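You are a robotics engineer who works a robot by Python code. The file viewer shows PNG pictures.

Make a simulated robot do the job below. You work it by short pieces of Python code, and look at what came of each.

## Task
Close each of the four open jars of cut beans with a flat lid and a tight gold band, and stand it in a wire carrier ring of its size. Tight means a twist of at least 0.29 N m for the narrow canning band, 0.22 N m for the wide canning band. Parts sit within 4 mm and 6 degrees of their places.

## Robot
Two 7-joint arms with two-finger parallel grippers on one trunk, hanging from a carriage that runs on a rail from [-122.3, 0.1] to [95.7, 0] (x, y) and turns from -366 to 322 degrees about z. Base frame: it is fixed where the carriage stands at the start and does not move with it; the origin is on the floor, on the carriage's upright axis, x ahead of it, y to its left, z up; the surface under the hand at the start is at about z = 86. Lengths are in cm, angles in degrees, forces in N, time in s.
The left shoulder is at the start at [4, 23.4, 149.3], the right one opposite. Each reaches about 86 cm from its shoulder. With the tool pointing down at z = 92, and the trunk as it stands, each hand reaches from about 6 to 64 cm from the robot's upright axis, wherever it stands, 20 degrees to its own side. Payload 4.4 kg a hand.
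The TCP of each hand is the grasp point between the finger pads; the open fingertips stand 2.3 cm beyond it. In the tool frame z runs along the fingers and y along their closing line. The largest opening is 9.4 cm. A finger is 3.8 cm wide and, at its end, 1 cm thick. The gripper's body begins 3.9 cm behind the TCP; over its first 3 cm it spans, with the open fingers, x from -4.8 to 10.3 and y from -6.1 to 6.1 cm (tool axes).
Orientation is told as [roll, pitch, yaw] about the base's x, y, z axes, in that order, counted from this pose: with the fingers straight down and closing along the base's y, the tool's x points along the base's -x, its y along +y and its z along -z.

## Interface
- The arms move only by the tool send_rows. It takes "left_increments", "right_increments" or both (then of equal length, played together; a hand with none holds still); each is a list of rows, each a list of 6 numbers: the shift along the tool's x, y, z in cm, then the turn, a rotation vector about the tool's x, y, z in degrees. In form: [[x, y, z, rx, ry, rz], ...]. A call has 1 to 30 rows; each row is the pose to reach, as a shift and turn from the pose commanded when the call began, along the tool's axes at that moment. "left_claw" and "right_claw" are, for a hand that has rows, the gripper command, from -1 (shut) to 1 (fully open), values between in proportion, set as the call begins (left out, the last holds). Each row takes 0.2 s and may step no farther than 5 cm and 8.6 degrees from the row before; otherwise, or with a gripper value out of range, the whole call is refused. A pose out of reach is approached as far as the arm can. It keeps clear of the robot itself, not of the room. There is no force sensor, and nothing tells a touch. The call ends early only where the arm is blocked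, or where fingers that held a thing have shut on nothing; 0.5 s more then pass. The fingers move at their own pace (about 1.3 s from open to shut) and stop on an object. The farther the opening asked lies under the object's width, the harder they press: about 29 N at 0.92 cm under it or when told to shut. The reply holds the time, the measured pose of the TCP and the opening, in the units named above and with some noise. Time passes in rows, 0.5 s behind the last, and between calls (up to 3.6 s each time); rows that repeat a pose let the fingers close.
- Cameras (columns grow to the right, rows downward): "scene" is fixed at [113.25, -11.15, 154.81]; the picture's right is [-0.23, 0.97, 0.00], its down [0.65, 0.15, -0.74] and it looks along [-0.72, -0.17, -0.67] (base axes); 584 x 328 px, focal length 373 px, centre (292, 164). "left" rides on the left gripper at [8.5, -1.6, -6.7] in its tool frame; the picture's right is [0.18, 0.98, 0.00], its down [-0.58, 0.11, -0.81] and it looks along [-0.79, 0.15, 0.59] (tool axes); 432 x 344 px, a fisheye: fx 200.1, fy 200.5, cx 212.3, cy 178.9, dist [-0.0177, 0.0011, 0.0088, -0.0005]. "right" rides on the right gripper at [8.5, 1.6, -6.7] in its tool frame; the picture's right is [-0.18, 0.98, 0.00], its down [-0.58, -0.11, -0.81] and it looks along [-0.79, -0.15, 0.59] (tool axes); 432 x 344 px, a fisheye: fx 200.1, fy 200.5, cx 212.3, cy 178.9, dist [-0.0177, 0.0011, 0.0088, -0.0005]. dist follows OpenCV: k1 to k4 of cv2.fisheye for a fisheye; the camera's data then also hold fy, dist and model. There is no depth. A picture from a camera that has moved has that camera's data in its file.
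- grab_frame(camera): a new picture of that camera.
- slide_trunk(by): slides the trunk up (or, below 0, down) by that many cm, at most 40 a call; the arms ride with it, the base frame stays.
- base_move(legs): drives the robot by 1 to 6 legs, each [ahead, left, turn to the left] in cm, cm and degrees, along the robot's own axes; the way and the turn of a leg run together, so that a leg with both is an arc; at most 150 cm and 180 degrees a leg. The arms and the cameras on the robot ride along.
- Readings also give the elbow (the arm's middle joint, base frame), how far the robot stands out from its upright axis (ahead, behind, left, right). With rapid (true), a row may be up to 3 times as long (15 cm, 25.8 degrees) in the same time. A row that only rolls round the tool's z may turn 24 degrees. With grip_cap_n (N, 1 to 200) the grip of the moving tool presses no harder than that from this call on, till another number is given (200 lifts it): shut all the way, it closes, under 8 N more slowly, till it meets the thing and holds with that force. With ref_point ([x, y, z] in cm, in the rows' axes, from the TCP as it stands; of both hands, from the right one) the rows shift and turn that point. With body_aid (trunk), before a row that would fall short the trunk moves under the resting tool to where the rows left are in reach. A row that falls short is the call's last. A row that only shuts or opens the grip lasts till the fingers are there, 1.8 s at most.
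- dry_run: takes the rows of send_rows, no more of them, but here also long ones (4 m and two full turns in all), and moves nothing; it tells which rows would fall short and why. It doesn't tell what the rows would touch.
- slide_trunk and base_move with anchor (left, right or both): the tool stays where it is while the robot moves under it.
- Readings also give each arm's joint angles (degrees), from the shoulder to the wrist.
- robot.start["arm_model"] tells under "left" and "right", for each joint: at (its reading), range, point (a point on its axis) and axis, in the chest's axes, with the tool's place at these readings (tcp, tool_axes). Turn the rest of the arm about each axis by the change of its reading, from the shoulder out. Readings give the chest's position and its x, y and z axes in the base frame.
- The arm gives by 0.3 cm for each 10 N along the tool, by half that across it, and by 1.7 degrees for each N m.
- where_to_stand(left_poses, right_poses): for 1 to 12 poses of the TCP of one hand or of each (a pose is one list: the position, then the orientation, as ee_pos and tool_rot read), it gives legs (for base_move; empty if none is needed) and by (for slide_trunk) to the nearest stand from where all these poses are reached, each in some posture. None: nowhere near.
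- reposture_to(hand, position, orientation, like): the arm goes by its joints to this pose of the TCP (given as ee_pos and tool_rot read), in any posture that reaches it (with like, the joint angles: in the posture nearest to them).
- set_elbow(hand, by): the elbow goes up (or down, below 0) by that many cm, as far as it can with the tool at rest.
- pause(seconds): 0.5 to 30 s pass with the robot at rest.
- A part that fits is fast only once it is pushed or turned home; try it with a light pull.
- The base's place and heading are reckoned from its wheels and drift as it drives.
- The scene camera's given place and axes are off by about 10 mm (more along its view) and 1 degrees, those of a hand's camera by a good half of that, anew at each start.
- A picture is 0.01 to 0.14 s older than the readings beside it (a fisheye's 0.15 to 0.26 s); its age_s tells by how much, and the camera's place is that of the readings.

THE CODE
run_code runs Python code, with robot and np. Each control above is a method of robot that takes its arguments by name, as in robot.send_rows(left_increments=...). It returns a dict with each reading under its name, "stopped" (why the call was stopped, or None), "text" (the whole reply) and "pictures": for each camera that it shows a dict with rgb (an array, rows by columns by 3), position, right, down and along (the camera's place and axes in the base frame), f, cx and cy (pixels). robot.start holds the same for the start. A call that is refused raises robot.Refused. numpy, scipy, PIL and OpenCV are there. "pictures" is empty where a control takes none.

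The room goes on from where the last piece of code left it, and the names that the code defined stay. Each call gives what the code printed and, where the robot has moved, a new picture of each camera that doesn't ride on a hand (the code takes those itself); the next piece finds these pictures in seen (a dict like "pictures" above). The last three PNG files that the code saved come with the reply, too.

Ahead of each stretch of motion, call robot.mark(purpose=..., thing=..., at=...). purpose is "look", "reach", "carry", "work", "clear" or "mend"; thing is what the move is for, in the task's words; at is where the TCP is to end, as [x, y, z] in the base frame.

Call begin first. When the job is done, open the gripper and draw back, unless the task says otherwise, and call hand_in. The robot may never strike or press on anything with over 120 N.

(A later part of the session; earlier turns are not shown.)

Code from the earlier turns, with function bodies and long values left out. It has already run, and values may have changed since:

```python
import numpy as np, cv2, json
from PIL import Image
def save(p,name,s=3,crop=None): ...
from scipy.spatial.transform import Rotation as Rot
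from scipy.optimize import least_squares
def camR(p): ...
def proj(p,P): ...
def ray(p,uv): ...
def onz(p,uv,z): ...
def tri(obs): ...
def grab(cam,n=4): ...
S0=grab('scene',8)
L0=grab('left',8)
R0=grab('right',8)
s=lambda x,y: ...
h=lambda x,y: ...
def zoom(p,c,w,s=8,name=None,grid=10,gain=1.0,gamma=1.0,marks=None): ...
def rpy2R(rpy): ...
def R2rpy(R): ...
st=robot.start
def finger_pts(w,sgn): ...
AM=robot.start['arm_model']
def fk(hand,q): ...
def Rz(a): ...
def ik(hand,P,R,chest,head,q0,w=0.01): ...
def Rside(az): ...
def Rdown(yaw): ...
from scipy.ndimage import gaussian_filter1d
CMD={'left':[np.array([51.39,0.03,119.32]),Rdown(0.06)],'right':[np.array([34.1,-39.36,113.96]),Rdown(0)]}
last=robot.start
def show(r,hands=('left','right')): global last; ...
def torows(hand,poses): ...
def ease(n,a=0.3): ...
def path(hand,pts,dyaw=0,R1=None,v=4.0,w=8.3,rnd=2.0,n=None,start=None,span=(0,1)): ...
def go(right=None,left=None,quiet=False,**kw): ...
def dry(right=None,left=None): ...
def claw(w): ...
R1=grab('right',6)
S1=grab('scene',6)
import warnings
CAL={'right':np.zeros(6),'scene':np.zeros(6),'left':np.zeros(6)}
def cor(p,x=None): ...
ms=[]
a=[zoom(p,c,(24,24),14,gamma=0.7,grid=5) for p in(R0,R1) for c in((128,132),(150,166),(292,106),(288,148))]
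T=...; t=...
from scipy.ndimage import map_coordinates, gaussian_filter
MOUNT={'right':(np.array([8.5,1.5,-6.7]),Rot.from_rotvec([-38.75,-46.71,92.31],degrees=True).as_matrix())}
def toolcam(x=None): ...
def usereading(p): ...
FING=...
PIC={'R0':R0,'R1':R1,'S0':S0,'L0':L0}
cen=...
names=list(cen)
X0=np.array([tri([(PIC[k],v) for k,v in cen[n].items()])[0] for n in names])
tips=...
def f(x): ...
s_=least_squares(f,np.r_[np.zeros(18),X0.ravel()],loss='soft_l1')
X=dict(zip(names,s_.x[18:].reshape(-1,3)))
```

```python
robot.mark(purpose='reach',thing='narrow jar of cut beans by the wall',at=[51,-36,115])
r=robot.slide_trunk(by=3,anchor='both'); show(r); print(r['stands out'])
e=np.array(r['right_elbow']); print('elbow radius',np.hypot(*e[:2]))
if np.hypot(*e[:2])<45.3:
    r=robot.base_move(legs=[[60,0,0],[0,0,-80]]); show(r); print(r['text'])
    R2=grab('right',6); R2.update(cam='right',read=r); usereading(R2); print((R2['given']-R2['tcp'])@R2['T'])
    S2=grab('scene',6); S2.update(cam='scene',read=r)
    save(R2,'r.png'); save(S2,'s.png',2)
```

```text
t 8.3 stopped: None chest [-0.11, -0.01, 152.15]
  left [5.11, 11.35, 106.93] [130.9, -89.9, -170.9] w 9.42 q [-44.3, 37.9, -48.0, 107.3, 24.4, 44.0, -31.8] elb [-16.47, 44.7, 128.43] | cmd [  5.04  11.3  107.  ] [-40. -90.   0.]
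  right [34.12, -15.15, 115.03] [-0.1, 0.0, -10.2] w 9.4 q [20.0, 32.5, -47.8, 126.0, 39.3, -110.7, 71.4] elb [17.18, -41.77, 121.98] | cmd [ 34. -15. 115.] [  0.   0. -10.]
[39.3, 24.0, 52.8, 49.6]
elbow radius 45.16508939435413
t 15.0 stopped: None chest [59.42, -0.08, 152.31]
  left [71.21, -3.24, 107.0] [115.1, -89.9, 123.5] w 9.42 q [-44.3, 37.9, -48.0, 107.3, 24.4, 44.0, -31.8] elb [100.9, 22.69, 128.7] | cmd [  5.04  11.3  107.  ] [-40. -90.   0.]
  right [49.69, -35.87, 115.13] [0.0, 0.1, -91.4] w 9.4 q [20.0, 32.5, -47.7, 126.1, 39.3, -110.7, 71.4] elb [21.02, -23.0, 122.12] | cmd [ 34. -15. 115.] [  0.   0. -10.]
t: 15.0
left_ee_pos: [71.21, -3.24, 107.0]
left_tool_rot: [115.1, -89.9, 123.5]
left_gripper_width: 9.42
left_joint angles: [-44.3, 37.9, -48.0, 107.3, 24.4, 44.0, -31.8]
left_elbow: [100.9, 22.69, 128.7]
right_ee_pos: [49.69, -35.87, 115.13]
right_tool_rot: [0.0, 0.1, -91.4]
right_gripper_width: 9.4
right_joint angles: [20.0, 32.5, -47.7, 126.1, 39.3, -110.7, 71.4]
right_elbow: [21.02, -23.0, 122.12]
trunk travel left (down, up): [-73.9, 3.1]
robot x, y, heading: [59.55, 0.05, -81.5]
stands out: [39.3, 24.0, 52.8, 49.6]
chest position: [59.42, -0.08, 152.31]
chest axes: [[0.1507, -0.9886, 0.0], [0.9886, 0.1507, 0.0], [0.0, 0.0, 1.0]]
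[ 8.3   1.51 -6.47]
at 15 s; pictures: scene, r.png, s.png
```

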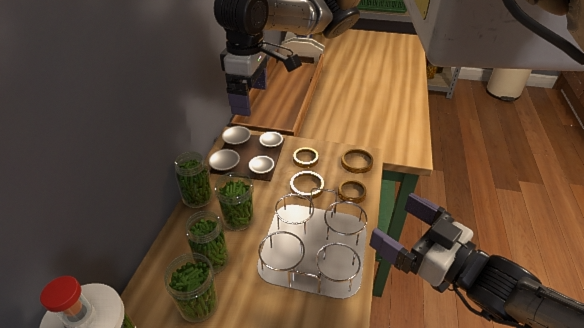

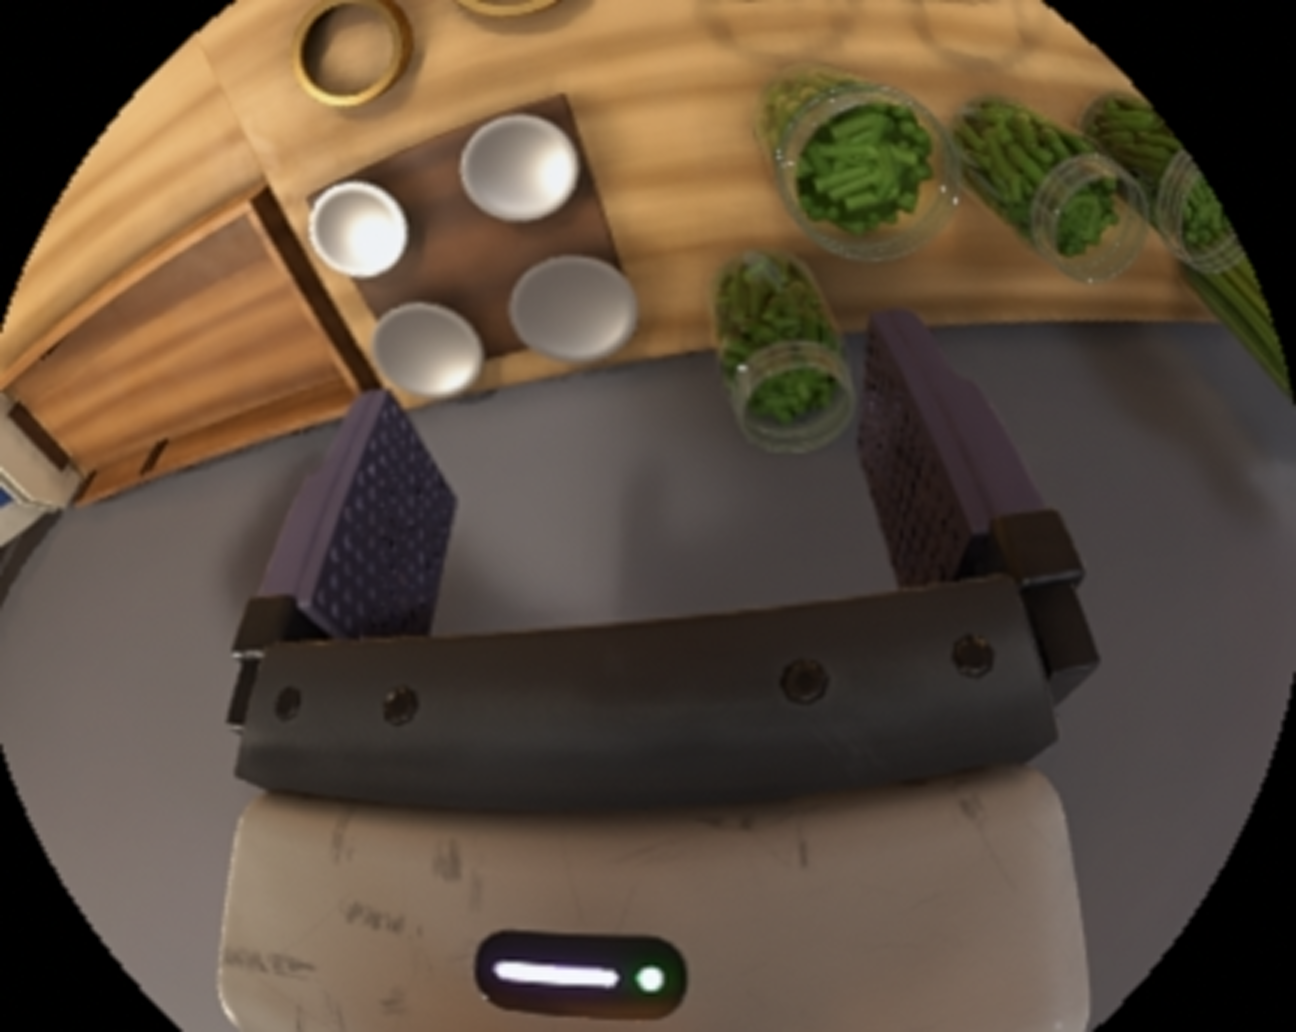

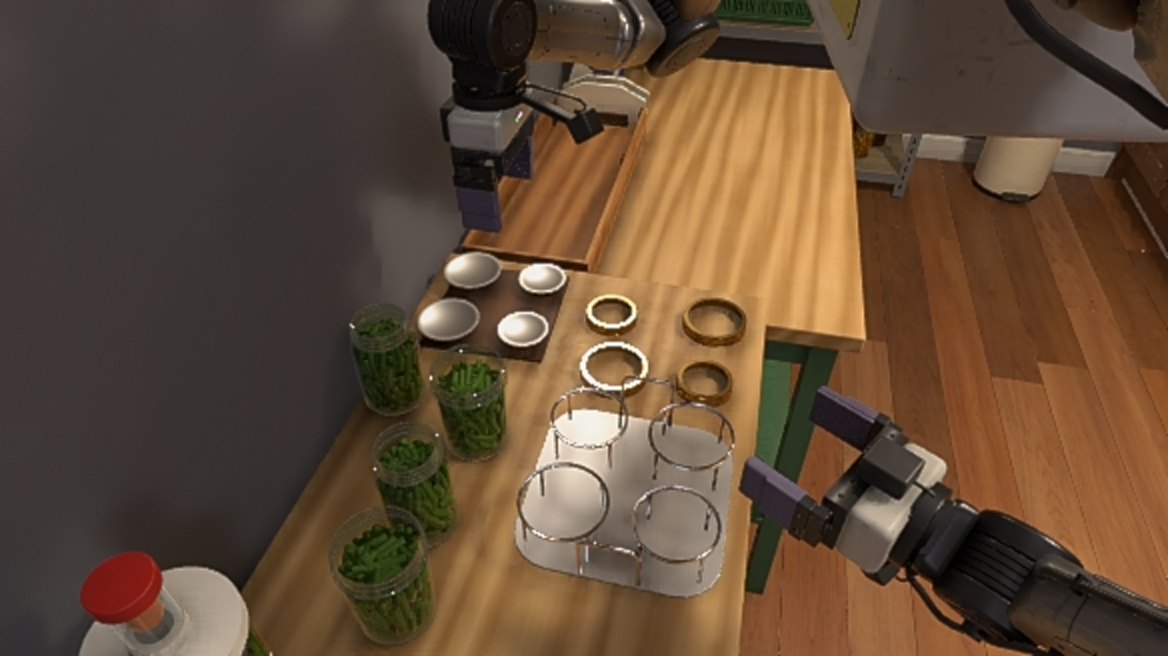

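```python
for hd in('left','right'): CMD[hd]=[np.array(last[hd+'_ee_pos']),rpy2R(last[hd+'_tool_rot'])]
CMD['right'][1]=Rdown(-91.35)
PIC.update(R2=R2,S2=S2,S1=S1)
for k in('R0','R1','L0'): PIC[k]['old']=True
# ---- general fit: named scalar parameters
PAR={}; PRI={}
def par(n,v,sig=None):
    PAR[n]=float(v)
    if sig: PRI[n]=(float(v),sig)
for c in CAL:
    for i in range(6): par(f'{c}{i}',CAL[c][i]); PRI[f'{c}{i}']=(0,2.0 if c=='scene' else .6)
for n in('ox','oy','oa'): par(n,0,1.5)
CIRC={}
def circ(n,x,y,z,r): CIRC[n]=(x,y,z,r)
for n in X:
    if n[0] in'LBrj': par(n+'x',X[n][0],3); par(n+'y',X[n][1],3)
for n,v in dict(LWz=88.3,LNz=88.3,LWr=4.15,LNr=3.35,BWz=87.3,BNz=87.3,BWr=4.4,BNr=3.55,BWi=3.8,BNi=2.95,rz=90.7,rWr=4.9,rNr=4.7,jWz=97.4,jNz=98.2,jWr=4.1,jNr=3.3,tz=85.7).items(): par(n,v,2)
for n in('LW1','LW2','LN1','LN2'): circ(n,n+'x',n+'y',n[:2]+'z',n[:2]+'r')
for n in('BW1','BW2','BN1','BN2'):
    circ(n,n+'x',n+'y',n[:2]+'z',n[:2]+'r'); circ(n+'i',n+'x',n+'y',n[:2]+'z',n[:2]+'i'); circ(n+'b',n+'x',n+'y','tz',n[:2]+'r')
for n in('r1','r2','r3','r4'): par(n+'r',4.8,2); circ(n,n+'x',n+'y','rz',n+'r')
for n,t in dict(j1='N',j2='W',j3='N',j4='W').items(): circ(n,n+'x',n+'y','j'+t+'z','j'+t+'r')
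def old2new(P,V): return (np.array(P)-[60,0,0])@Rz(V['oa']).T+[60+V['ox'],V['oy'],0]
def view(k,V=None):
    V=V or PAR; p=PIC[k]; c=p['cam']
    if '_R' not in p: p['_R']=camR(p)
    q={a:p[a] for a in('f','fy','cx','cy','dist','model','cam','position','_R') if a in p}
    if k+'d0' in V:
        q['position']=q['position']+np.array([V[f'{k}d{i}'] for i in range(3)]); q['_R']=Rot.from_rotvec([V[f'{k}d{i}'] for i in(3,4,5)],degrees=True).as_matrix()@q['_R']
    if p.get('old'): q['position']=old2new(q['position'],V); q['_R']=Rz(V['oa'])@q['_R']
    q=cor(q,np.array([V[f'{c}{i}'] for i in range(6)])); q['rgb']=p['rgb']; return q
def slack(k):
    for i in range(6): par(f'{k}d{i}',0,.05 if i<3 else .06)
for k in('R0','R1','R2'): slack(k)
def cpts(c,a):
    return np.c_[c[0]+c[3]*np.cos(a),c[1]+c[3]*np.sin(a),np.full(len(a),c[2])]
def cv_(n,V=None): V=V or PAR; return [V[a] for a in CIRC[n]]
def cres(p,c,uv):
    Q=onz(p,uv,c[2]); a=np.arctan2(Q[:,1]-c[1],Q[:,0]-c[0])
    U=proj(p,np.vstack([cpts(c,a),cpts(c,a+1e-3)])); u=U[:len(a)]; t=U[len(a):]-u; t/=np.linalg.norm(t,axis=1)[:,None]
    d=uv-u; return d[:,0]*t[:,1]-d[:,1]*t[:,0]
EDG={}; PTS=[]
def solve(free=None,verbose=True,pics=None):
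    keys=[k for k in PAR if free is None or free(k)]
    E={k:v for k,v in EDG.items() if pics is None or k[0] in pics}; PT=[t for t in PTS if pics is None or t[0] in pics]
    used={k for k,_ in E}|{t[0] for t in PT}
    def f(x):
        V=dict(PAR); V.update(zip(keys,x)); W={k:view(k,V) for k in used}
        r=[cres(W[k],cv_(n,V),uv)/sg for (k,n),(uv,sg) in E.items()]
        r+=[(proj(W[k],fn(V))[0]-uv)/sg for k,fn,uv,sg in PT]
        r.append((proj(toolcam(np.array([V[f'right{i}'] for i in range(6)])),[f[0] for f in FING])-[f[1] for f in FING]).ravel()/0.6)
        r.append([(V[k]-PRI[k][0])/PRI[k][1] for k in keys if k in PRI])
        return np.concatenate(r)
    o=least_squares(f,[PAR[k] for k in keys],loss='soft_l1',max_nfev=25,ftol=1e-5); PAR.update(zip(keys,map(float,o.x)))
    global SD; SD=dict(zip(keys,np.sqrt(np.diag(np.linalg.pinv(o.jac.T@o.jac)))))
    if verbose: print('rms',np.sqrt(np.mean(o.fun**2)).round(2),len(o.fun))
def pr(*pre): print('  '.join(f'{k}={v:.2f}'+(f'({SD[k]:.2f})' if k in SD else '') for k,v in PAR.items() if k.startswith(pre)))
for n,uv in dict(LW1=h(428,350),LN1=h(358,229),LW2=h(574,308),LN2=h(519,167),BN1=h(348,52),j1=h(796,408),j2=h(871,178),j3=h(1098,221)).items(): cen[n]['R2']=uv
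CEN=[(k,(lambda V,n=n:cv_(n,V)[:3]),np.array(uv),0.7) for n in cen if n in CIRC for k,uv in cen[n].items()]
TIP=[('S0',(lambda V,a=a:old2new(a,V)),np.array(b),0.7) for a,b in tips]
PTS=CEN+TIP
import time; t0=time.time(); solve(); print(time.time()-t0); pr('o','right','scene','L','j')
A=np.linspace(0,2*np.pi,48,endpoint=False)
def over(k,ns,c,w,s_,name,extra=(),**kw):
    p=view(k); return zoom(p,c,w,s_,name,marks=[(proj(p,cpts(cv_(n) if isinstance(n,str) else n,A)),(255,0,0)) for n in ns]+[(uv,(0,255,255)) for (kk,n),(uv,sg) in EDG.items() if kk==k]+list(extra),**kw)
def tooltips(k,hd):
    rd=PIC[k]['read']; T=rpy2R(rd[hd+'_tool_rot']); w=rd[hd+'_gripper_width']
    return proj(view(k),np.array(rd[hd+'_ee_pos'])+np.array([[x,y*(w/2+d),2.3] for x in(-1.9,1.9) for y in(-1,1) for d in(0,1)])@T.T)
a=over('S2',[],(250,65),(110,130),7,None,extra=[(tooltips('S2','right'),(0,255,0))],gamma=.6); b=over('S2',[],(415,230),(110,130),7,None,extra=[(tooltips('S2','left'),(0,255,0))],gamma=.6)
Image.fromarray(np.hstack([a,b])).save('a.png')
over('R2',['j1','j2','j3','j4'],(320,85),(190,140),8,'b.png');
```

```text
rms 0.42 211
2.6359336376190186
right0=0.17(0.06)  right1=0.30(0.07)  right2=0.34(0.06)  right3=-0.16(0.32)  right4=-0.20(0.22)  right5=0.02(0.21)  scene0=0.08(0.62)  scene1=-1.64(0.54)  scene2=0.47(0.31)  scene3=-0.47(0.32)  scene4=-0.70(0.39)  scene5=0.02(0.27)  ox=-0.98(0.34)  oy=0.15(0.19)  oa=0.48(0.33)  LW1x=31.92(0.18)  LW1y=-47.96(0.20)  LN1x=31.50(0.17)  LN1y=-37.58(0.20)  LW2x=42.89(0.16)  LW2y=-47.45(0.18)  LN2x=42.54(0.15)  LN2y=-37.10(0.17)  j1x=55.31(0.15)  j1y=-49.95(0.18)  j2x=59.46(0.15)  j2y=-37.62(0.14)  j3x=71.48(0.22)  j3y=-39.32(0.18)  j4x=81.67(0.25)  j4y=-37.82(0.27)  LWz=88.27(0.22)  LNz=88.26(0.19)  LWr=4.15(2.00)  LNr=3.35(2.00)  jWz=97.31(0.21)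  jNz=98.12(0.18)  jWr=4.10(2.00)  jNr=3.30(2.00)
at 15 s; pictures: a.png, b.png
```

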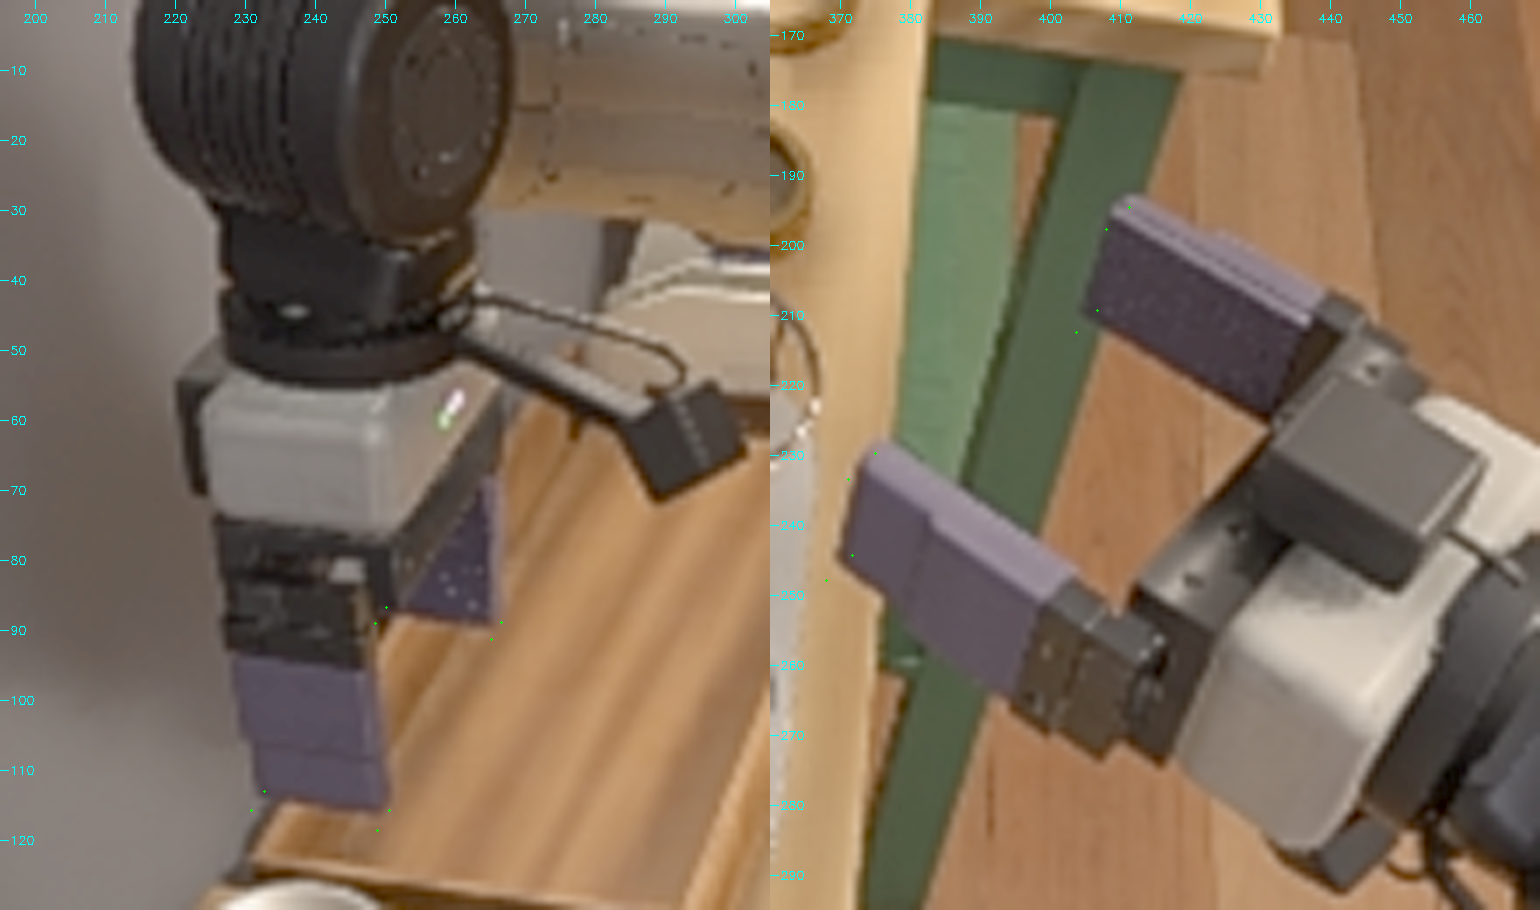

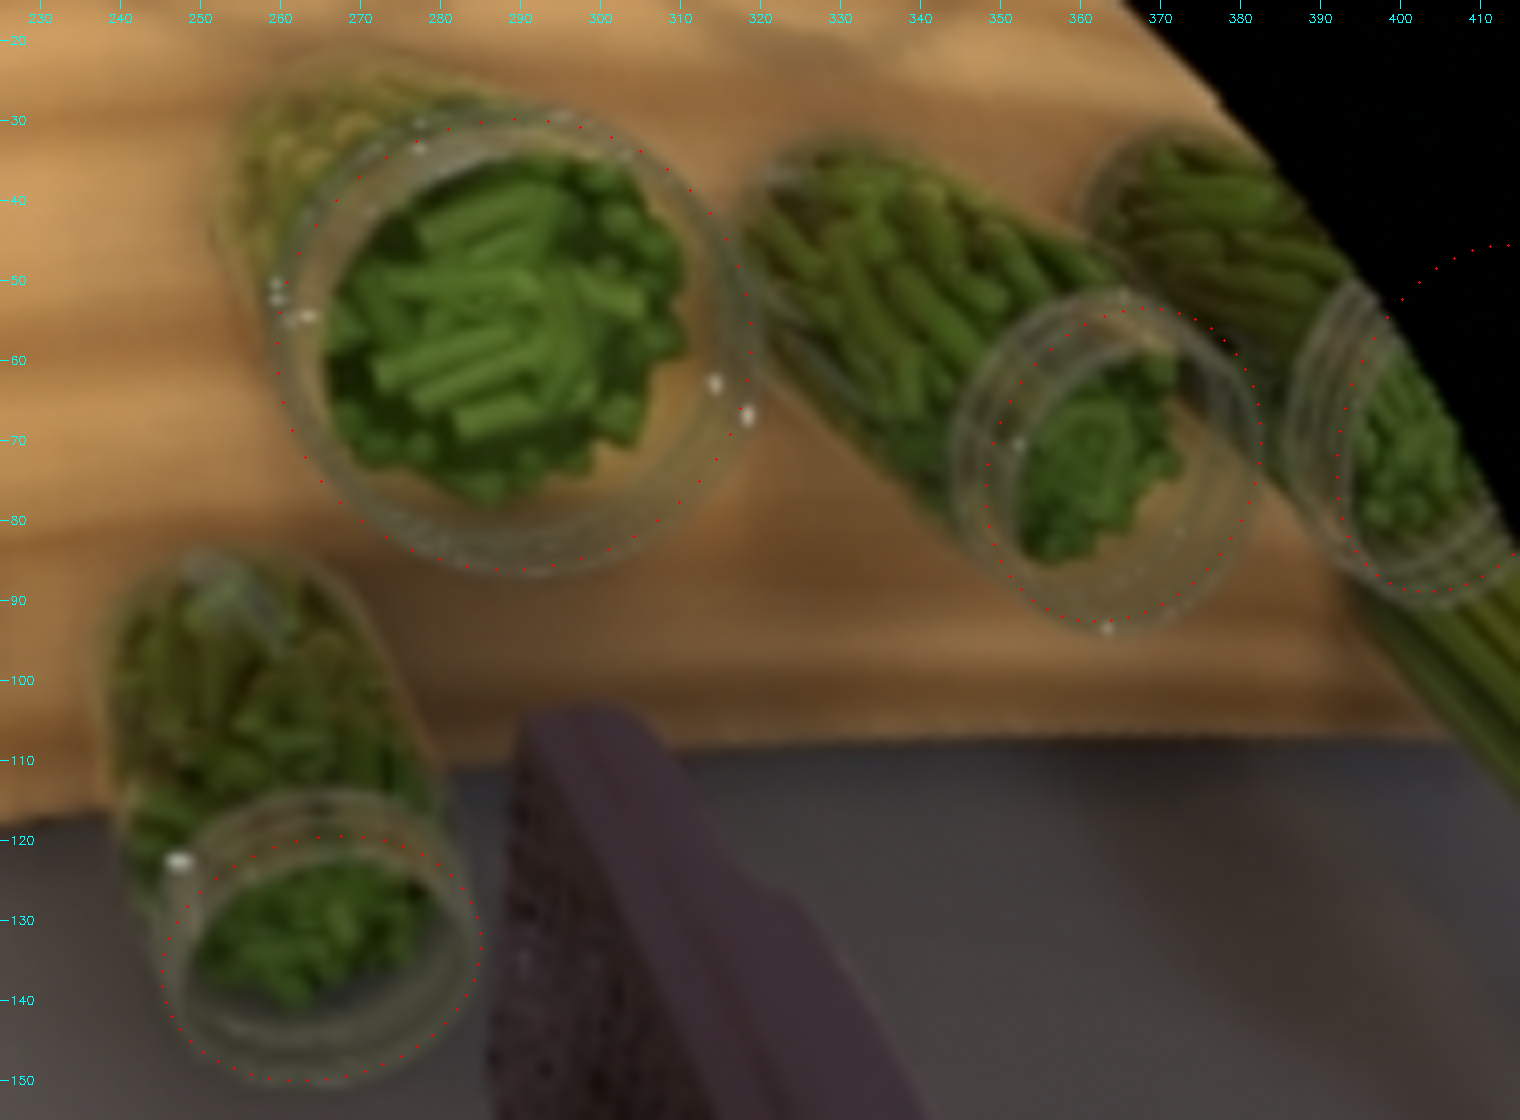

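```python
def tip(k,hd,pt,uv,sg=0.7):
    rd=PIC[k]['read']; P=np.array(rd[hd+'_ee_pos'])+rpy2R(rd[hd+'_tool_rot'])@np.array(pt); return (k,(lambda V,P=P:P),np.array(uv),sg)
print(rpy2R(S2['read']['left_tool_rot']))
TIP+=[tip('S2','right',(-1.9,5.5,2.25),(231.6,114)),tip('S2','right',(1.9,5.5,2.25),(250,116)),tip('S2','right',(1.9,-4.7,2.3),(265.3,89.5)),
      tip('S2','left',(-1.9,-4.7,2.3),(408.8,195.5)),tip('S2','left',(1.9,-4.7,2.3),(404.6,210)),tip('S2','left',(-1.9,4.7,2.3),(374.8,227.5))]
PTS=CEN+TIP; solve(); pr('o','right','scene','L','j')
def gmask(k):
    p=PIC[k]; H,W=p['rgb'].shape[:2]; m=np.zeros((H,W),np.uint8)
    if p['cam']=='right':
        w=p['read']['right_gripper_width']; tc=toolcam(np.array([PAR[f'right{i}'] for i in range(6)]))
        for sg in(1,-1):
            P=[[x,sg*(w/2+d),z] for x in(-1.9,0,1.9) for d,z in((0,2.3),(0.9,2.3),(0,0),(1.3,0.3),(1.4,-2.3),(0,-3.9),(1.5,-3.9))]
            cv2.fillConvexPoly(m,cv2.convexHull(np.round(proj(tc,P)-.5).astype(np.int32)),1)
        cv2.fillPoly(m,[np.array([[75,213],[340,190],[370,250],[370,344],[70,344]])],1)
    if p['cam']!='scene': m[p['rgb'].max(2)<6]=1
    m=cv2.dilate(m,np.ones((7,7),np.uint8)); m[:2]=1; m[-2:]=1; m[:,:2]=1; m[:,-2:]=1
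    return m
def edges(k,n,rng=2.5,N=48,mode='edge',thr=5,sg=0.7,arc=None,sign=0,store=True,c=None,chan=None):
    p=view(k); c=c or cv_(n); a=np.linspace(0,2*np.pi,N,endpoint=False)
    if arc is not None:  # degrees off the direction towards the camera
        a0=np.arctan2(p['position'][1]-c[1],p['position'][0]-c[0]); da=np.abs((np.degrees(a-a0)+180)%360-180); a=a[(da>=arc[0])&(da<=arc[1])]
    u=proj(p,cpts(c,a)); t=proj(p,cpts(c,a+1e-3))-u; t/=np.linalg.norm(t,axis=1)[:,None]; nr=np.c_[t[:,1],-t[:,0]]
    o=proj(p,cpts([c[0],c[1],c[2],c[3]+.05],a))-u; nr*=np.sign((o*nr).sum(1))[:,None]
    im=p['rgb'].astype(float); m=gmask(k); ss=np.arange(-rng-1,rng+1.01,.1); out=[]
    for ui,ni,ti in zip(u,nr,t):
        if not(0<=ui[0]<m.shape[1] and 0<=ui[1]<m.shape[0]) or m[int(ui[1]),int(ui[0])]: continue
        pf=np.mean([[map_coordinates(im[:,:,ch],(ui+ss[:,None]*ni+d*ti-.5).T[::-1],order=1,mode='nearest') for ch in range(3)] for d in(-1,0,1)],0)
        if chan is not None: pf=(np.array(chan)@pf)[None]
        g=gaussian_filter1d(pf,6,axis=1,order=1,mode='nearest')*10 if mode=='edge' else gaussian_filter1d(pf-pf.mean(1,keepdims=True),7,axis=1,order=2,mode='nearest')*100
        sc=np.sqrt((g**2).mean(0)) if sign==0 else sign*g.mean(0)
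        sc=sc[10:-10]; i=sc.argmax()
        if 0<i<len(sc)-1 and sc[i]>thr: out.append(ui+ss[10+i]*ni)
    out=np.array(out)
    if store:
        if len(out)>4: EDG[k,n]=(out,sg)
        else: EDG.pop((k,n),None)
    return out
for it,rng in enumerate((3,1.5)):
    for k in('R0','R1','R2','S0'):
        for n in('LW1','LW2','LN1','LN2'): edges(k,n,rng,N=32,sg=0.5 if k[0]=='R' else .7)
    PTS=[t for t in CEN if t[1].__defaults__[0][0]!='L']+TIP
    solve(); pr('o','right','scene','L','j')
ims=[over(k,['LW1','LW2','LN1','LN2'],c,(140,130),5,None) for k,c in(('R0',(195,62)),('R1',(100,110)),('R2',(158,85)),('S0',(245,155)))]
Image.fromarray(np.vstack([np.hstack(ims[:2]),np.hstack(ims[2:])])).save('a.png')
for (k,n),(uv,sg) in EDG.items(): e=cres(view(k),cv_(n),uv); print(k,n,len(e),round(e.mean(),2),round(e.std(),2),end=' | ')
```

```text
[[ 0.    0.85 -0.52]
 [-0.   -0.52 -0.85]
 [-1.    0.    0.  ]]
rms 0.46 223
right0=0.15(0.05)  right1=0.35(0.06)  right2=0.35(0.06)  right3=0.11(0.22)  right4=-0.12(0.19)  right5=0.09(0.19)  scene0=-0.39(0.34)  scene1=-1.05(0.31)  scene2=0.37(0.21)  scene3=-0.23(0.24)  scene4=-0.41(0.24)  scene5=0.03(0.18)  ox=-0.55(0.19)  oy=0.07(0.12)  oa=0.18(0.23)  LW1x=32.00(0.17)  LW1y=-47.86(0.15)  LN1x=31.61(0.16)  LN1y=-37.45(0.13)  LW2x=42.98(0.15)  LW2y=-47.38(0.14)  LN2x=42.64(0.13)  LN2y=-37.01(0.12)  j1x=55.41(0.13)  j1y=-49.97(0.14)  j2x=59.61(0.12)  j2y=-37.63(0.11)  j3x=71.70(0.15)  j3y=-39.34(0.14)  j4x=81.89(0.17)  j4y=-37.88(0.20)  LWz=88.15(0.21)  LNz=88.20(0.19)  LWr=4.15(2.00)  LNr=3.35(2.00)  jWz=97.12(0.17)  jNz=97.96(0.14)  jWr=4.10(2.00)  jNr=3.30(2.00)
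rms 0.87 680
right0=0.10(0.05)  right1=0.36(0.05)  right2=0.33(0.06)  right3=0.15(0.16)  right4=0.02(0.15)  right5=0.22(0.15)  scene0=-0.34(0.27)  scene1=-1.35(0.23)  scene2=0.34(0.20)  scene3=-0.46(0.17)  scene4=-0.47(0.18)  scene5=0.18(0.16)  ox=-0.54(0.16)  oy=-0.04(0.10)  oa=0.04(0.15)  LW1x=31.98(0.12)  LW1y=-47.86(0.10)  LN1x=31.58(0.11)  LN1y=-37.44(0.10)  LW2x=43.00(0.10)  LW2y=-47.42(0.09)  LN2x=42.65(0.09)  LN2y=-37.05(0.08)  j1x=55.43(0.13)  j1y=-50.02(0.14)  j2x=59.67(0.12)  j2y=-37.66(0.12)  j3x=71.77(0.14)  j3y=-39.38(0.16)  j4x=81.87(0.16)  j4y=-38.02(0.19)  LWz=88.24(0.13)  LNz=88.24(0.12)  LWr=4.13(0.02)  LNr=3.37(0.01)  jWz=97.10(0.16)  jNz=97.97(0.13)  jWr=4.10(2.00)  jNr=3.30(2.00)
rms 0.63 671
right0=0.10(0.05)  right1=0.35(0.05)  right2=0.33(0.06)  right3=0.11(0.16)  right4=0.01(0.15)  right5=0.25(0.15)  scene0=-0.30(0.27)  scene1=-1.26(0.23)  scene2=0.36(0.20)  scene3=-0.38(0.16)  scene4=-0.51(0.18)  scene5=0.19(0.16)  ox=-0.52(0.16)  oy=-0.05(0.10)  oa=0.03(0.15)  LW1x=32.01(0.12)  LW1y=-47.85(0.10)  LN1x=31.61(0.11)  LN1y=-37.43(0.10)  LW2x=43.00(0.10)  LW2y=-47.41(0.10)  LN2x=42.67(0.09)  LN2y=-37.04(0.08)  j1x=55.43(0.13)  j1y=-50.02(0.14)  j2x=59.66(0.12)  j2y=-37.67(0.12)  j3x=71.76(0.14)  j3y=-39.38(0.15)  j4x=81.87(0.16)  j4y=-38.01(0.19)  LWz=88.29(0.13)  LNz=88.30(0.12)  LWr=4.13(0.02)  LNr=3.37(0.01)  jWz=97.12(0.16)  jNz=97.99(0.13)  jWr=4.10(2.00)  jNr=3.30(2.00)
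R0 LW1 32 -0.1 0.47 | R0 LW2 32 0.07 0.38 | R0 LN1 32 0.09 0.11 | R0 LN2 32 0.01 0.12 | R1 LW1 31 -0.1 0.5 | R1 LW2 19 0.04 0.21 | R1 LN1 31 -0.02 0.37 | R1 LN2 26 -0.02 0.24 | R2 LW1 25 0.31 0.37 | R2 LW2 32 0.1 0.48 | R2 LN1 32 -0.18 0.14 | R2 LN2 32 0.09 0.14 | S0 LW1 30 -0.16 0.44 | S0 LW2 32 -0.04 0.38 | S0 LN1 28 -0.2 0.26 | S0 LN2 32 -0.13 0.19 |
at 15 s; pictures: a.png
```

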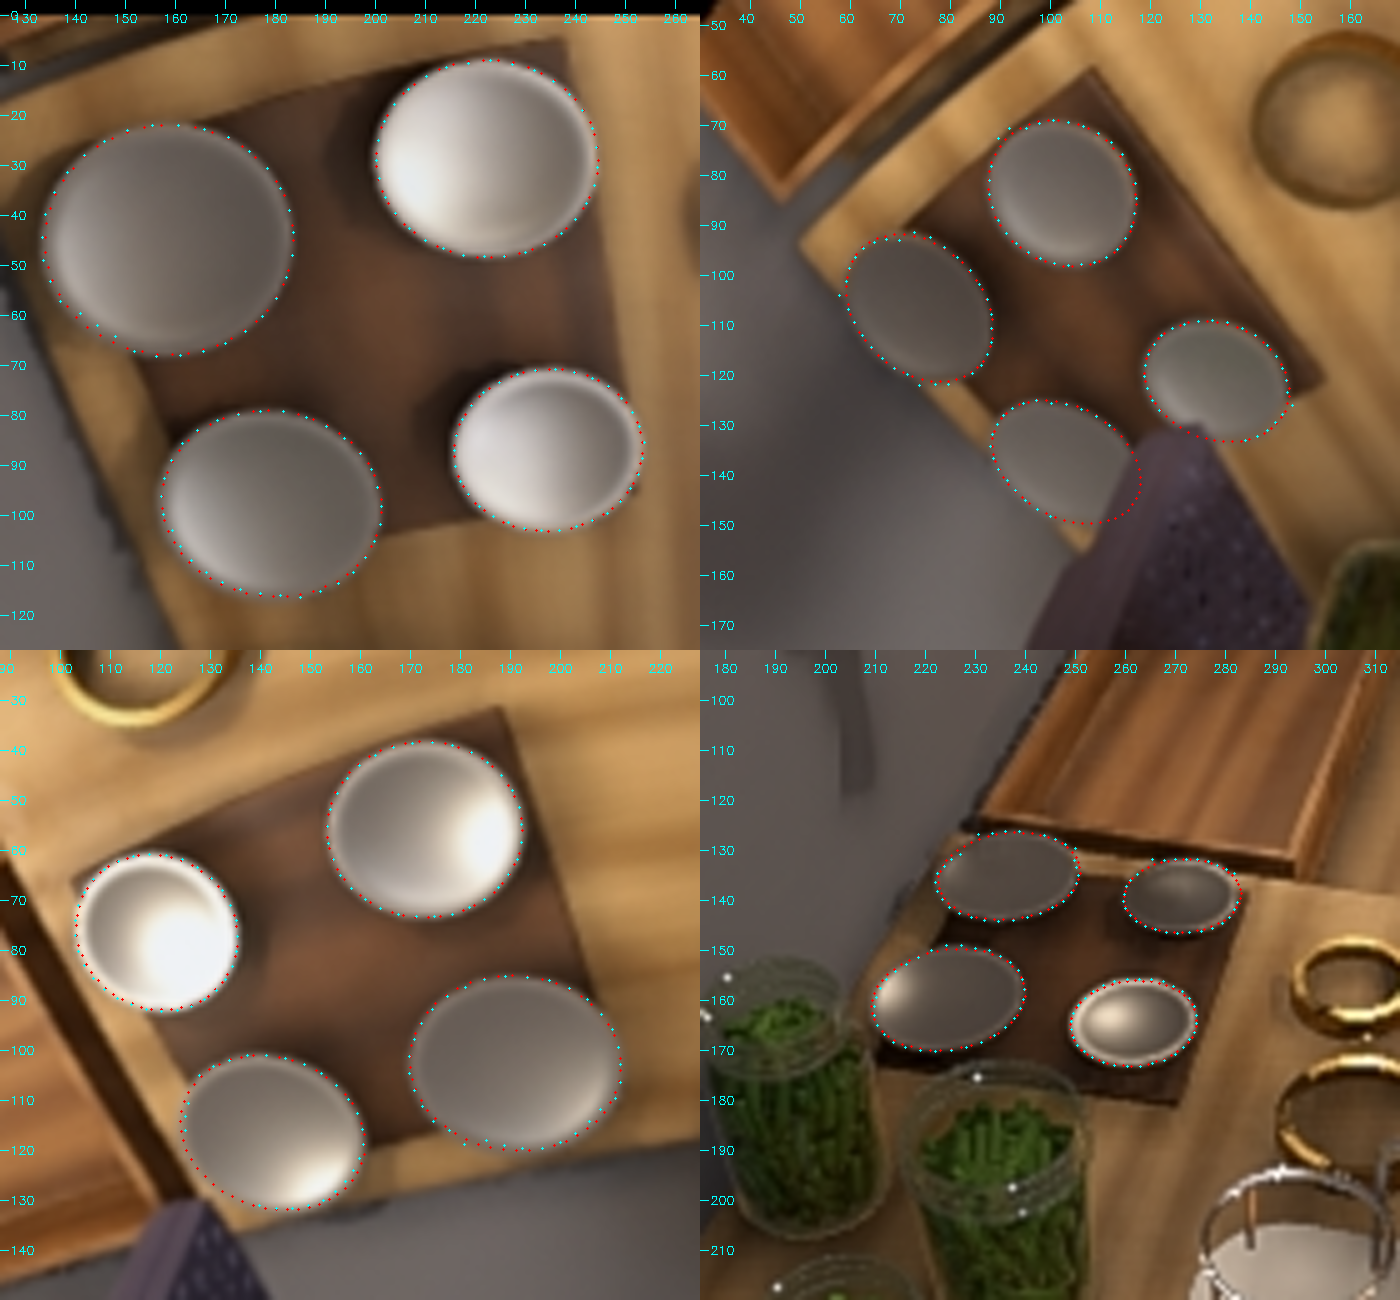

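```python
BN=('BW1','BW2','BN1','BN2'); RN=('r1','r2','r3','r4')
for n,v in zip(RN,(4.45,4.9,4.9,4.45)): PAR[n+'r']=v
for it,rng in enumerate((2,1.3,1.)):
    for k,ns in(('R0',('BN1','BW2')),('R1',('BW1','BN2')),('R2',('BN1',))):
        for n in ns:
            edges(k,n+'i',rng,N=32,sign=1,sg=.5); edges(k,n,rng,N=32,sign=-1,sg=.5)
    for k in('R0','R1','S0','L0'):
        for n in BN: edges(k,n+'b',rng,N=40,sign=1,arc=(0,70),chan=(0,.3,.7))
    for k,ns in(('R0',('BW1','BN2')),('R1',('BW2','BN1')),('S0',('BW1','BN2'))):
        for n in ns: edges(k,n,rng,N=40,sign=1,arc=(100,180),chan=(0,0,1))
    for k in('R1','S0','L0'):
        for n in RN: edges(k,n,rng,N=32,mode='ridge',sg=.8,thr=8)
    PTS=[t for t in CEN if t[1].__defaults__[0][0]=='j']+TIP
    solve()
pr('o','right','scene','L','j'); pr('B','tz'); pr('r1','r2','r3','r4','rz')
ns=[n+s_ for n in BN for s_ in('','i','b')]
ims=[over(k,ns,c,(140,130),5,None) for k,c in(('R0',(320,62)),('R1',(205,65)),('R2',(120,45)),('S0',(335,175)))]
Image.fromarray(np.vstack([np.hstack(ims[:2]),np.hstack(ims[2:])])).save('a.png')
ims=[over(k,RN,c,(130,130),4,None) for k,c in(('R1',(238,155)),('L0',(115,90)),('S0',(315,240)))]
Image.fromarray(np.hstack(ims)).save('b.png')
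def jarc(n,r=3.9): c=cv_(n); return [[c[0],c[1],z,r] for z in(PAR['tz']+.3,c[2]-3)]
over('S0',['j1','j2','j3','j4']+sum([jarc(n) for n in('j1','j2','j3','j4')],[]),(210,235),(110,180),7,'c.png',gamma=.8);
```

```text
rms 0.73 1504
rms 0.59 1492
rms 0.54 1466
right0=0.12(0.04)  right1=0.36(0.04)  right2=0.33(0.06)  right3=0.17(0.12)  right4=-0.05(0.13)  right5=0.18(0.12)  scene0=-0.56(0.23)  scene1=-1.23(0.20)  scene2=0.26(0.18)  scene3=-0.36(0.15)  scene4=-0.32(0.16)  scene5=0.14(0.13)  ox=-0.51(0.14)  oy=-0.01(0.09)  oa=-0.02(0.13)  LW1x=31.95(0.11)  LW1y=-47.81(0.10)  LN1x=31.55(0.10)  LN1y=-37.39(0.09)  LW2x=42.95(0.09)  LW2y=-47.38(0.09)  LN2x=42.62(0.08)  LN2y=-37.00(0.08)  j1x=55.41(0.12)  j1y=-50.02(0.13)  j2x=59.67(0.13)  j2y=-37.67(0.12)  j3x=71.77(0.15)  j3y=-39.33(0.15)  j4x=81.82(0.18)  j4y=-38.07(0.21)  LWz=88.25(0.12)  LNz=88.27(0.11)  LWr=4.13(0.02)  LNr=3.37(0.01)  jWz=96.99(0.20)  jNz=97.90(0.13)  jWr=4.10(2.00)  jNr=3.30(2.00)
BN1x=35.23(0.10)  BN1y=-26.39(0.08)  BW1x=33.37(0.11)  BW1y=-12.26(0.10)  BW2x=45.69(0.09)  BW2y=-23.90(0.07)  BN2x=45.46(0.11)  BN2y=-12.30(0.08)  BWz=87.17(0.11)  BNz=87.09(0.11)  BWr=4.29(0.02)  BNr=3.47(0.01)  BWi=3.71(0.02)  BNi=2.88(0.01)  tz=85.43(0.11)
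r1x=57.75(0.09)  r1y=-24.52(0.07)  r2x=57.81(0.10)  r2y=-12.90(0.07)  r3x=69.37(0.09)  r3y=-24.57(0.08)  r4x=69.42(0.10)  r4y=-12.92(0.08)  rz=90.73(0.10)  r1r=4.31(0.03)  r2r=4.59(0.02)  r3r=4.60(0.03)  r4r=4.30(0.03)
at 15 s; pictures: a.png, b.png, c.png
```

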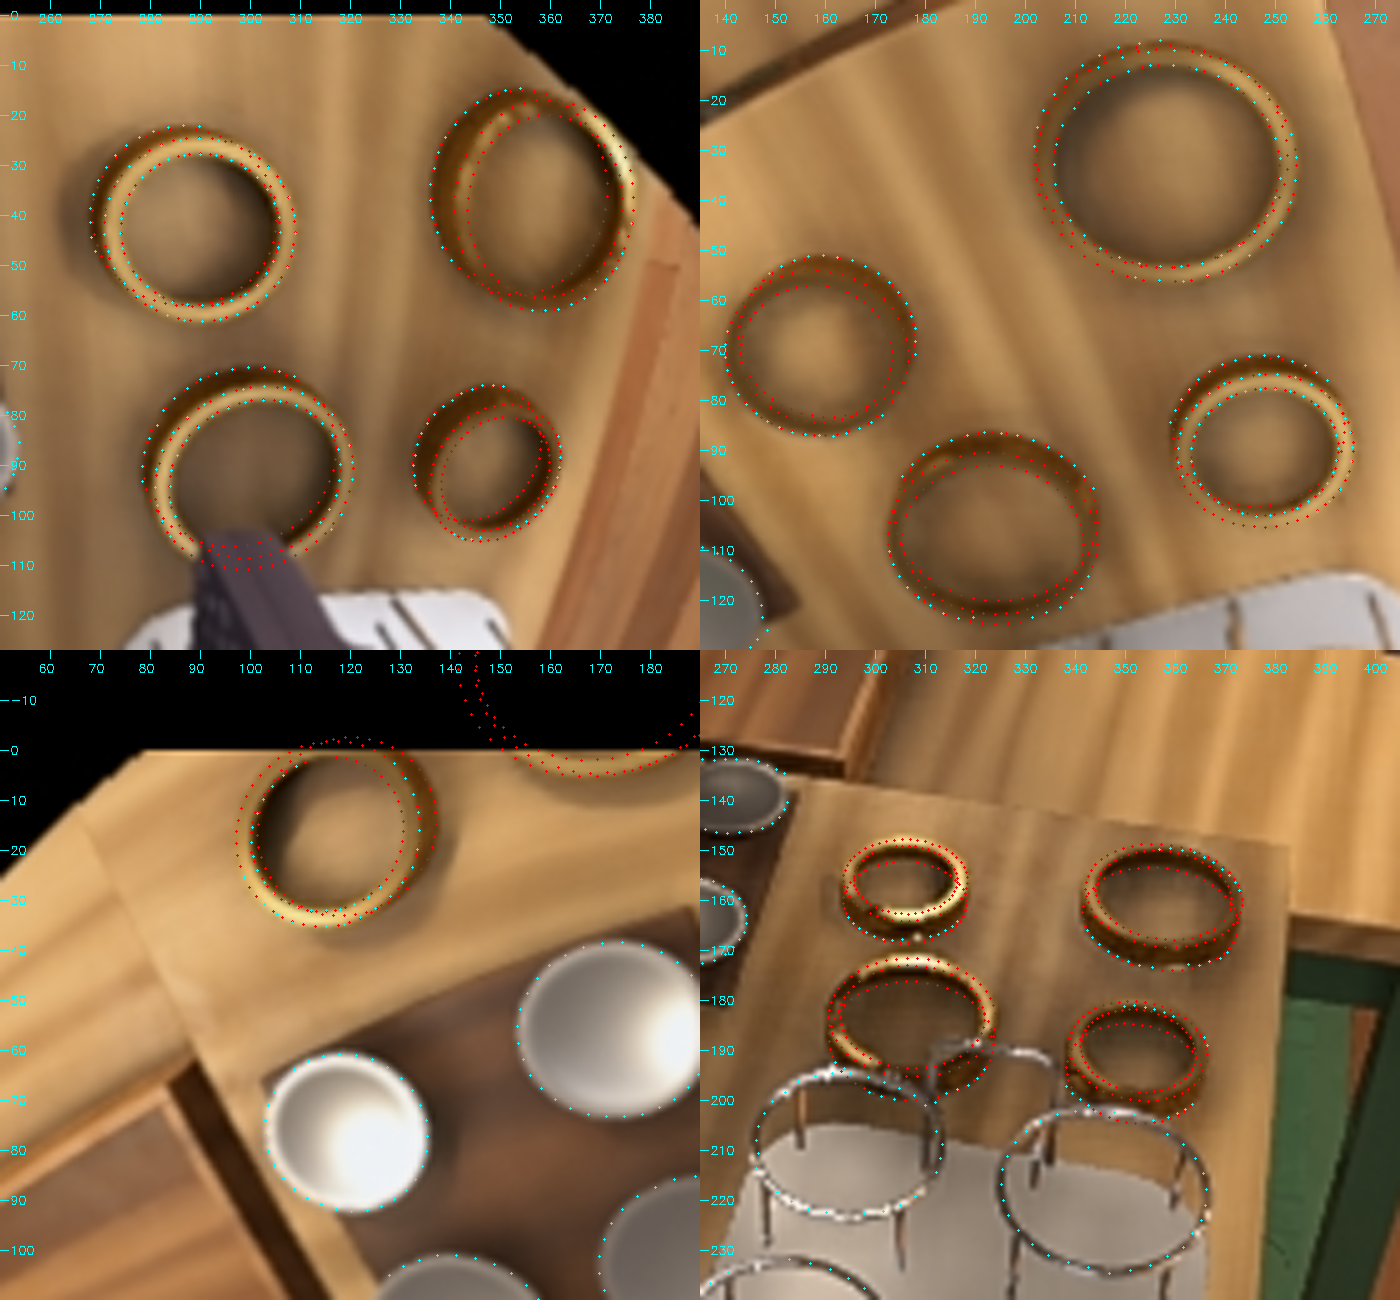

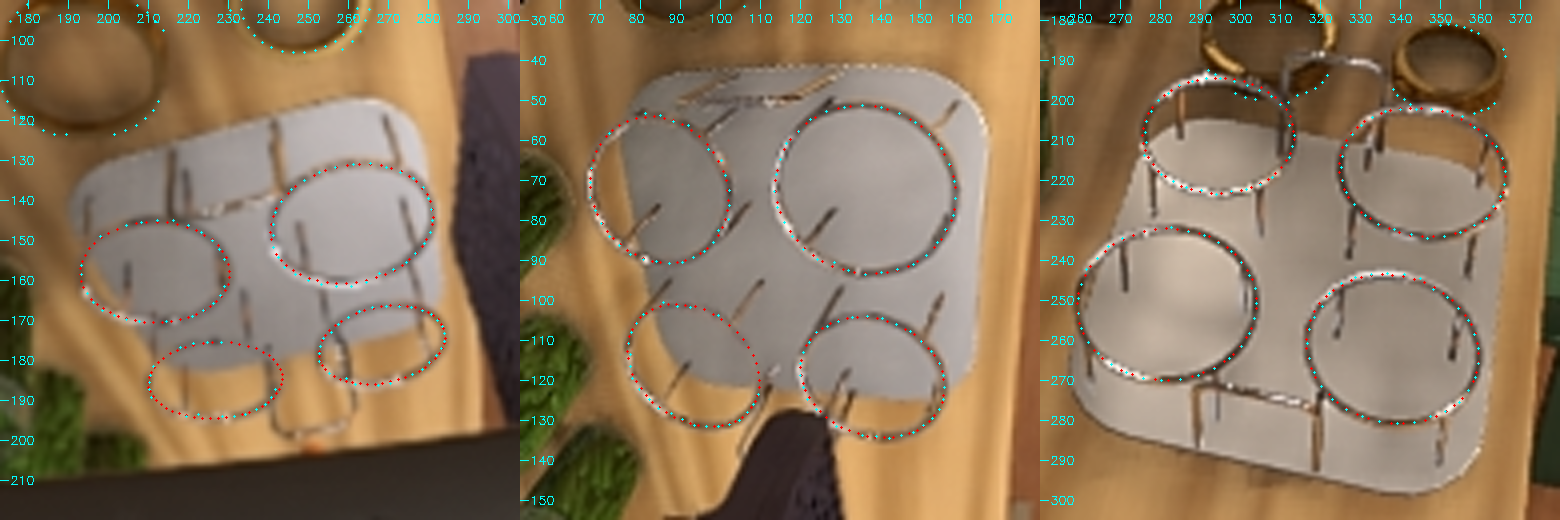

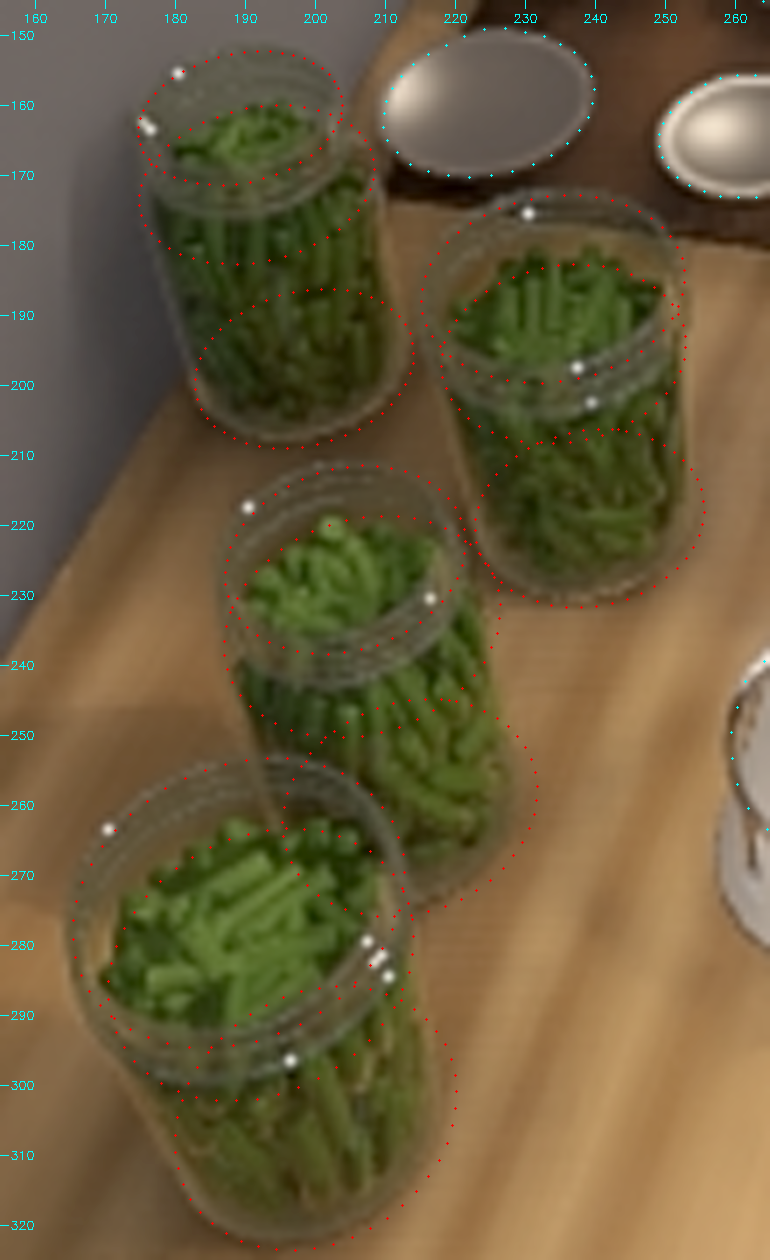

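```python
def Rx(a): return Rot.from_euler('x',a,degrees=True).as_matrix()
LOG=[]
def fkw(hd,rd):
    P,R,_=fk(hd,rd[hd+'_joint angles']); C=np.array(rd['chest axes']).T; return C@P+rd['chest position'],C@R
def err(rd,hd='right'):
    P=np.array(rd[hd+'_ee_pos']); R=rpy2R(rd[hd+'_tool_rot']); Pf,Rf=fkw(hd,rd)
    print('   ',hd,'read-cmd',P-CMD[hd][0],Rot.from_matrix(R@CMD[hd][1].T).as_rotvec(degrees=True),'fk-cmd',Pf-CMD[hd][0],Rot.from_matrix(Rf@CMD[hd][1].T).as_rotvec(degrees=True))
def snap(k,n=5):
    p=grab('right',n); p.update(cam='right',read=last,cmd=[c.copy() for c in CMD['right']]); usereading(p); PIC[k]=p; slack(k); err(last)
    print('    given cam',(p['given']-p['tcp'])@p['T'],'cam rot-cmd',Rot.from_matrix(p['T']@CMD['right'][1].T).as_rotvec(degrees=True)); return p
def snaps(k,n=5,cam='scene'):
    p=grab(cam,n); p.update(cam=cam,read=last); PIC[k]=p; return p
def mark(pu,th,at): robot.mark(purpose=pu,thing=th,at=[round(float(x),1) for x in at])
Rj=Rx(-10)@Rdown(-90)
G=np.array([PAR['j1x'],PAR['j1y']+0.27,98.7])
pp=path('right',[(54.5,-46,110),G-5.5*Rj[:,2]],R1=Rj); dry(right=pp)
mark('reach','narrow jar of cut beans by the wall',G)
go(right=pp); snap('R3'); snaps('S3')
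over('R3',['j1','j2','j3','LW2'],(216,130),(432,260),3.5,'a.png',gamma=.8); over('S3',[],(220,130),(160,200),5,'b.png',gamma=.7,extra=[(tooltips('S3','right'),(0,255,0))]);
```

```text
dry [7] every row is in reach
t 16.9 stopped: None chest [59.42, 0.01, 152.3]
  right [55.45, -48.7, 104.01] [0.0, -9.9, -90.0] w 9.4 q [28.7, 21.9, -55.5, 91.2, 27.0, -86.1, 59.5] elb [28.42, -27.89, 121.71] | cmd [ 55.41 -48.8  104.12] [  0. -10. -90.]
    right read-cmd [ 0.04  0.1  -0.11] [ 0.1 -0.  -0. ] fk-cmd [-0.07  0.07 -0.16] [ 0.12  0.03 -0.01]
    given cam [ 8.35  1.34 -6.63] cam rot-cmd [-0.1  -0.17 -0.07]
at 17 s; pictures: scene, a.png, b.png
```

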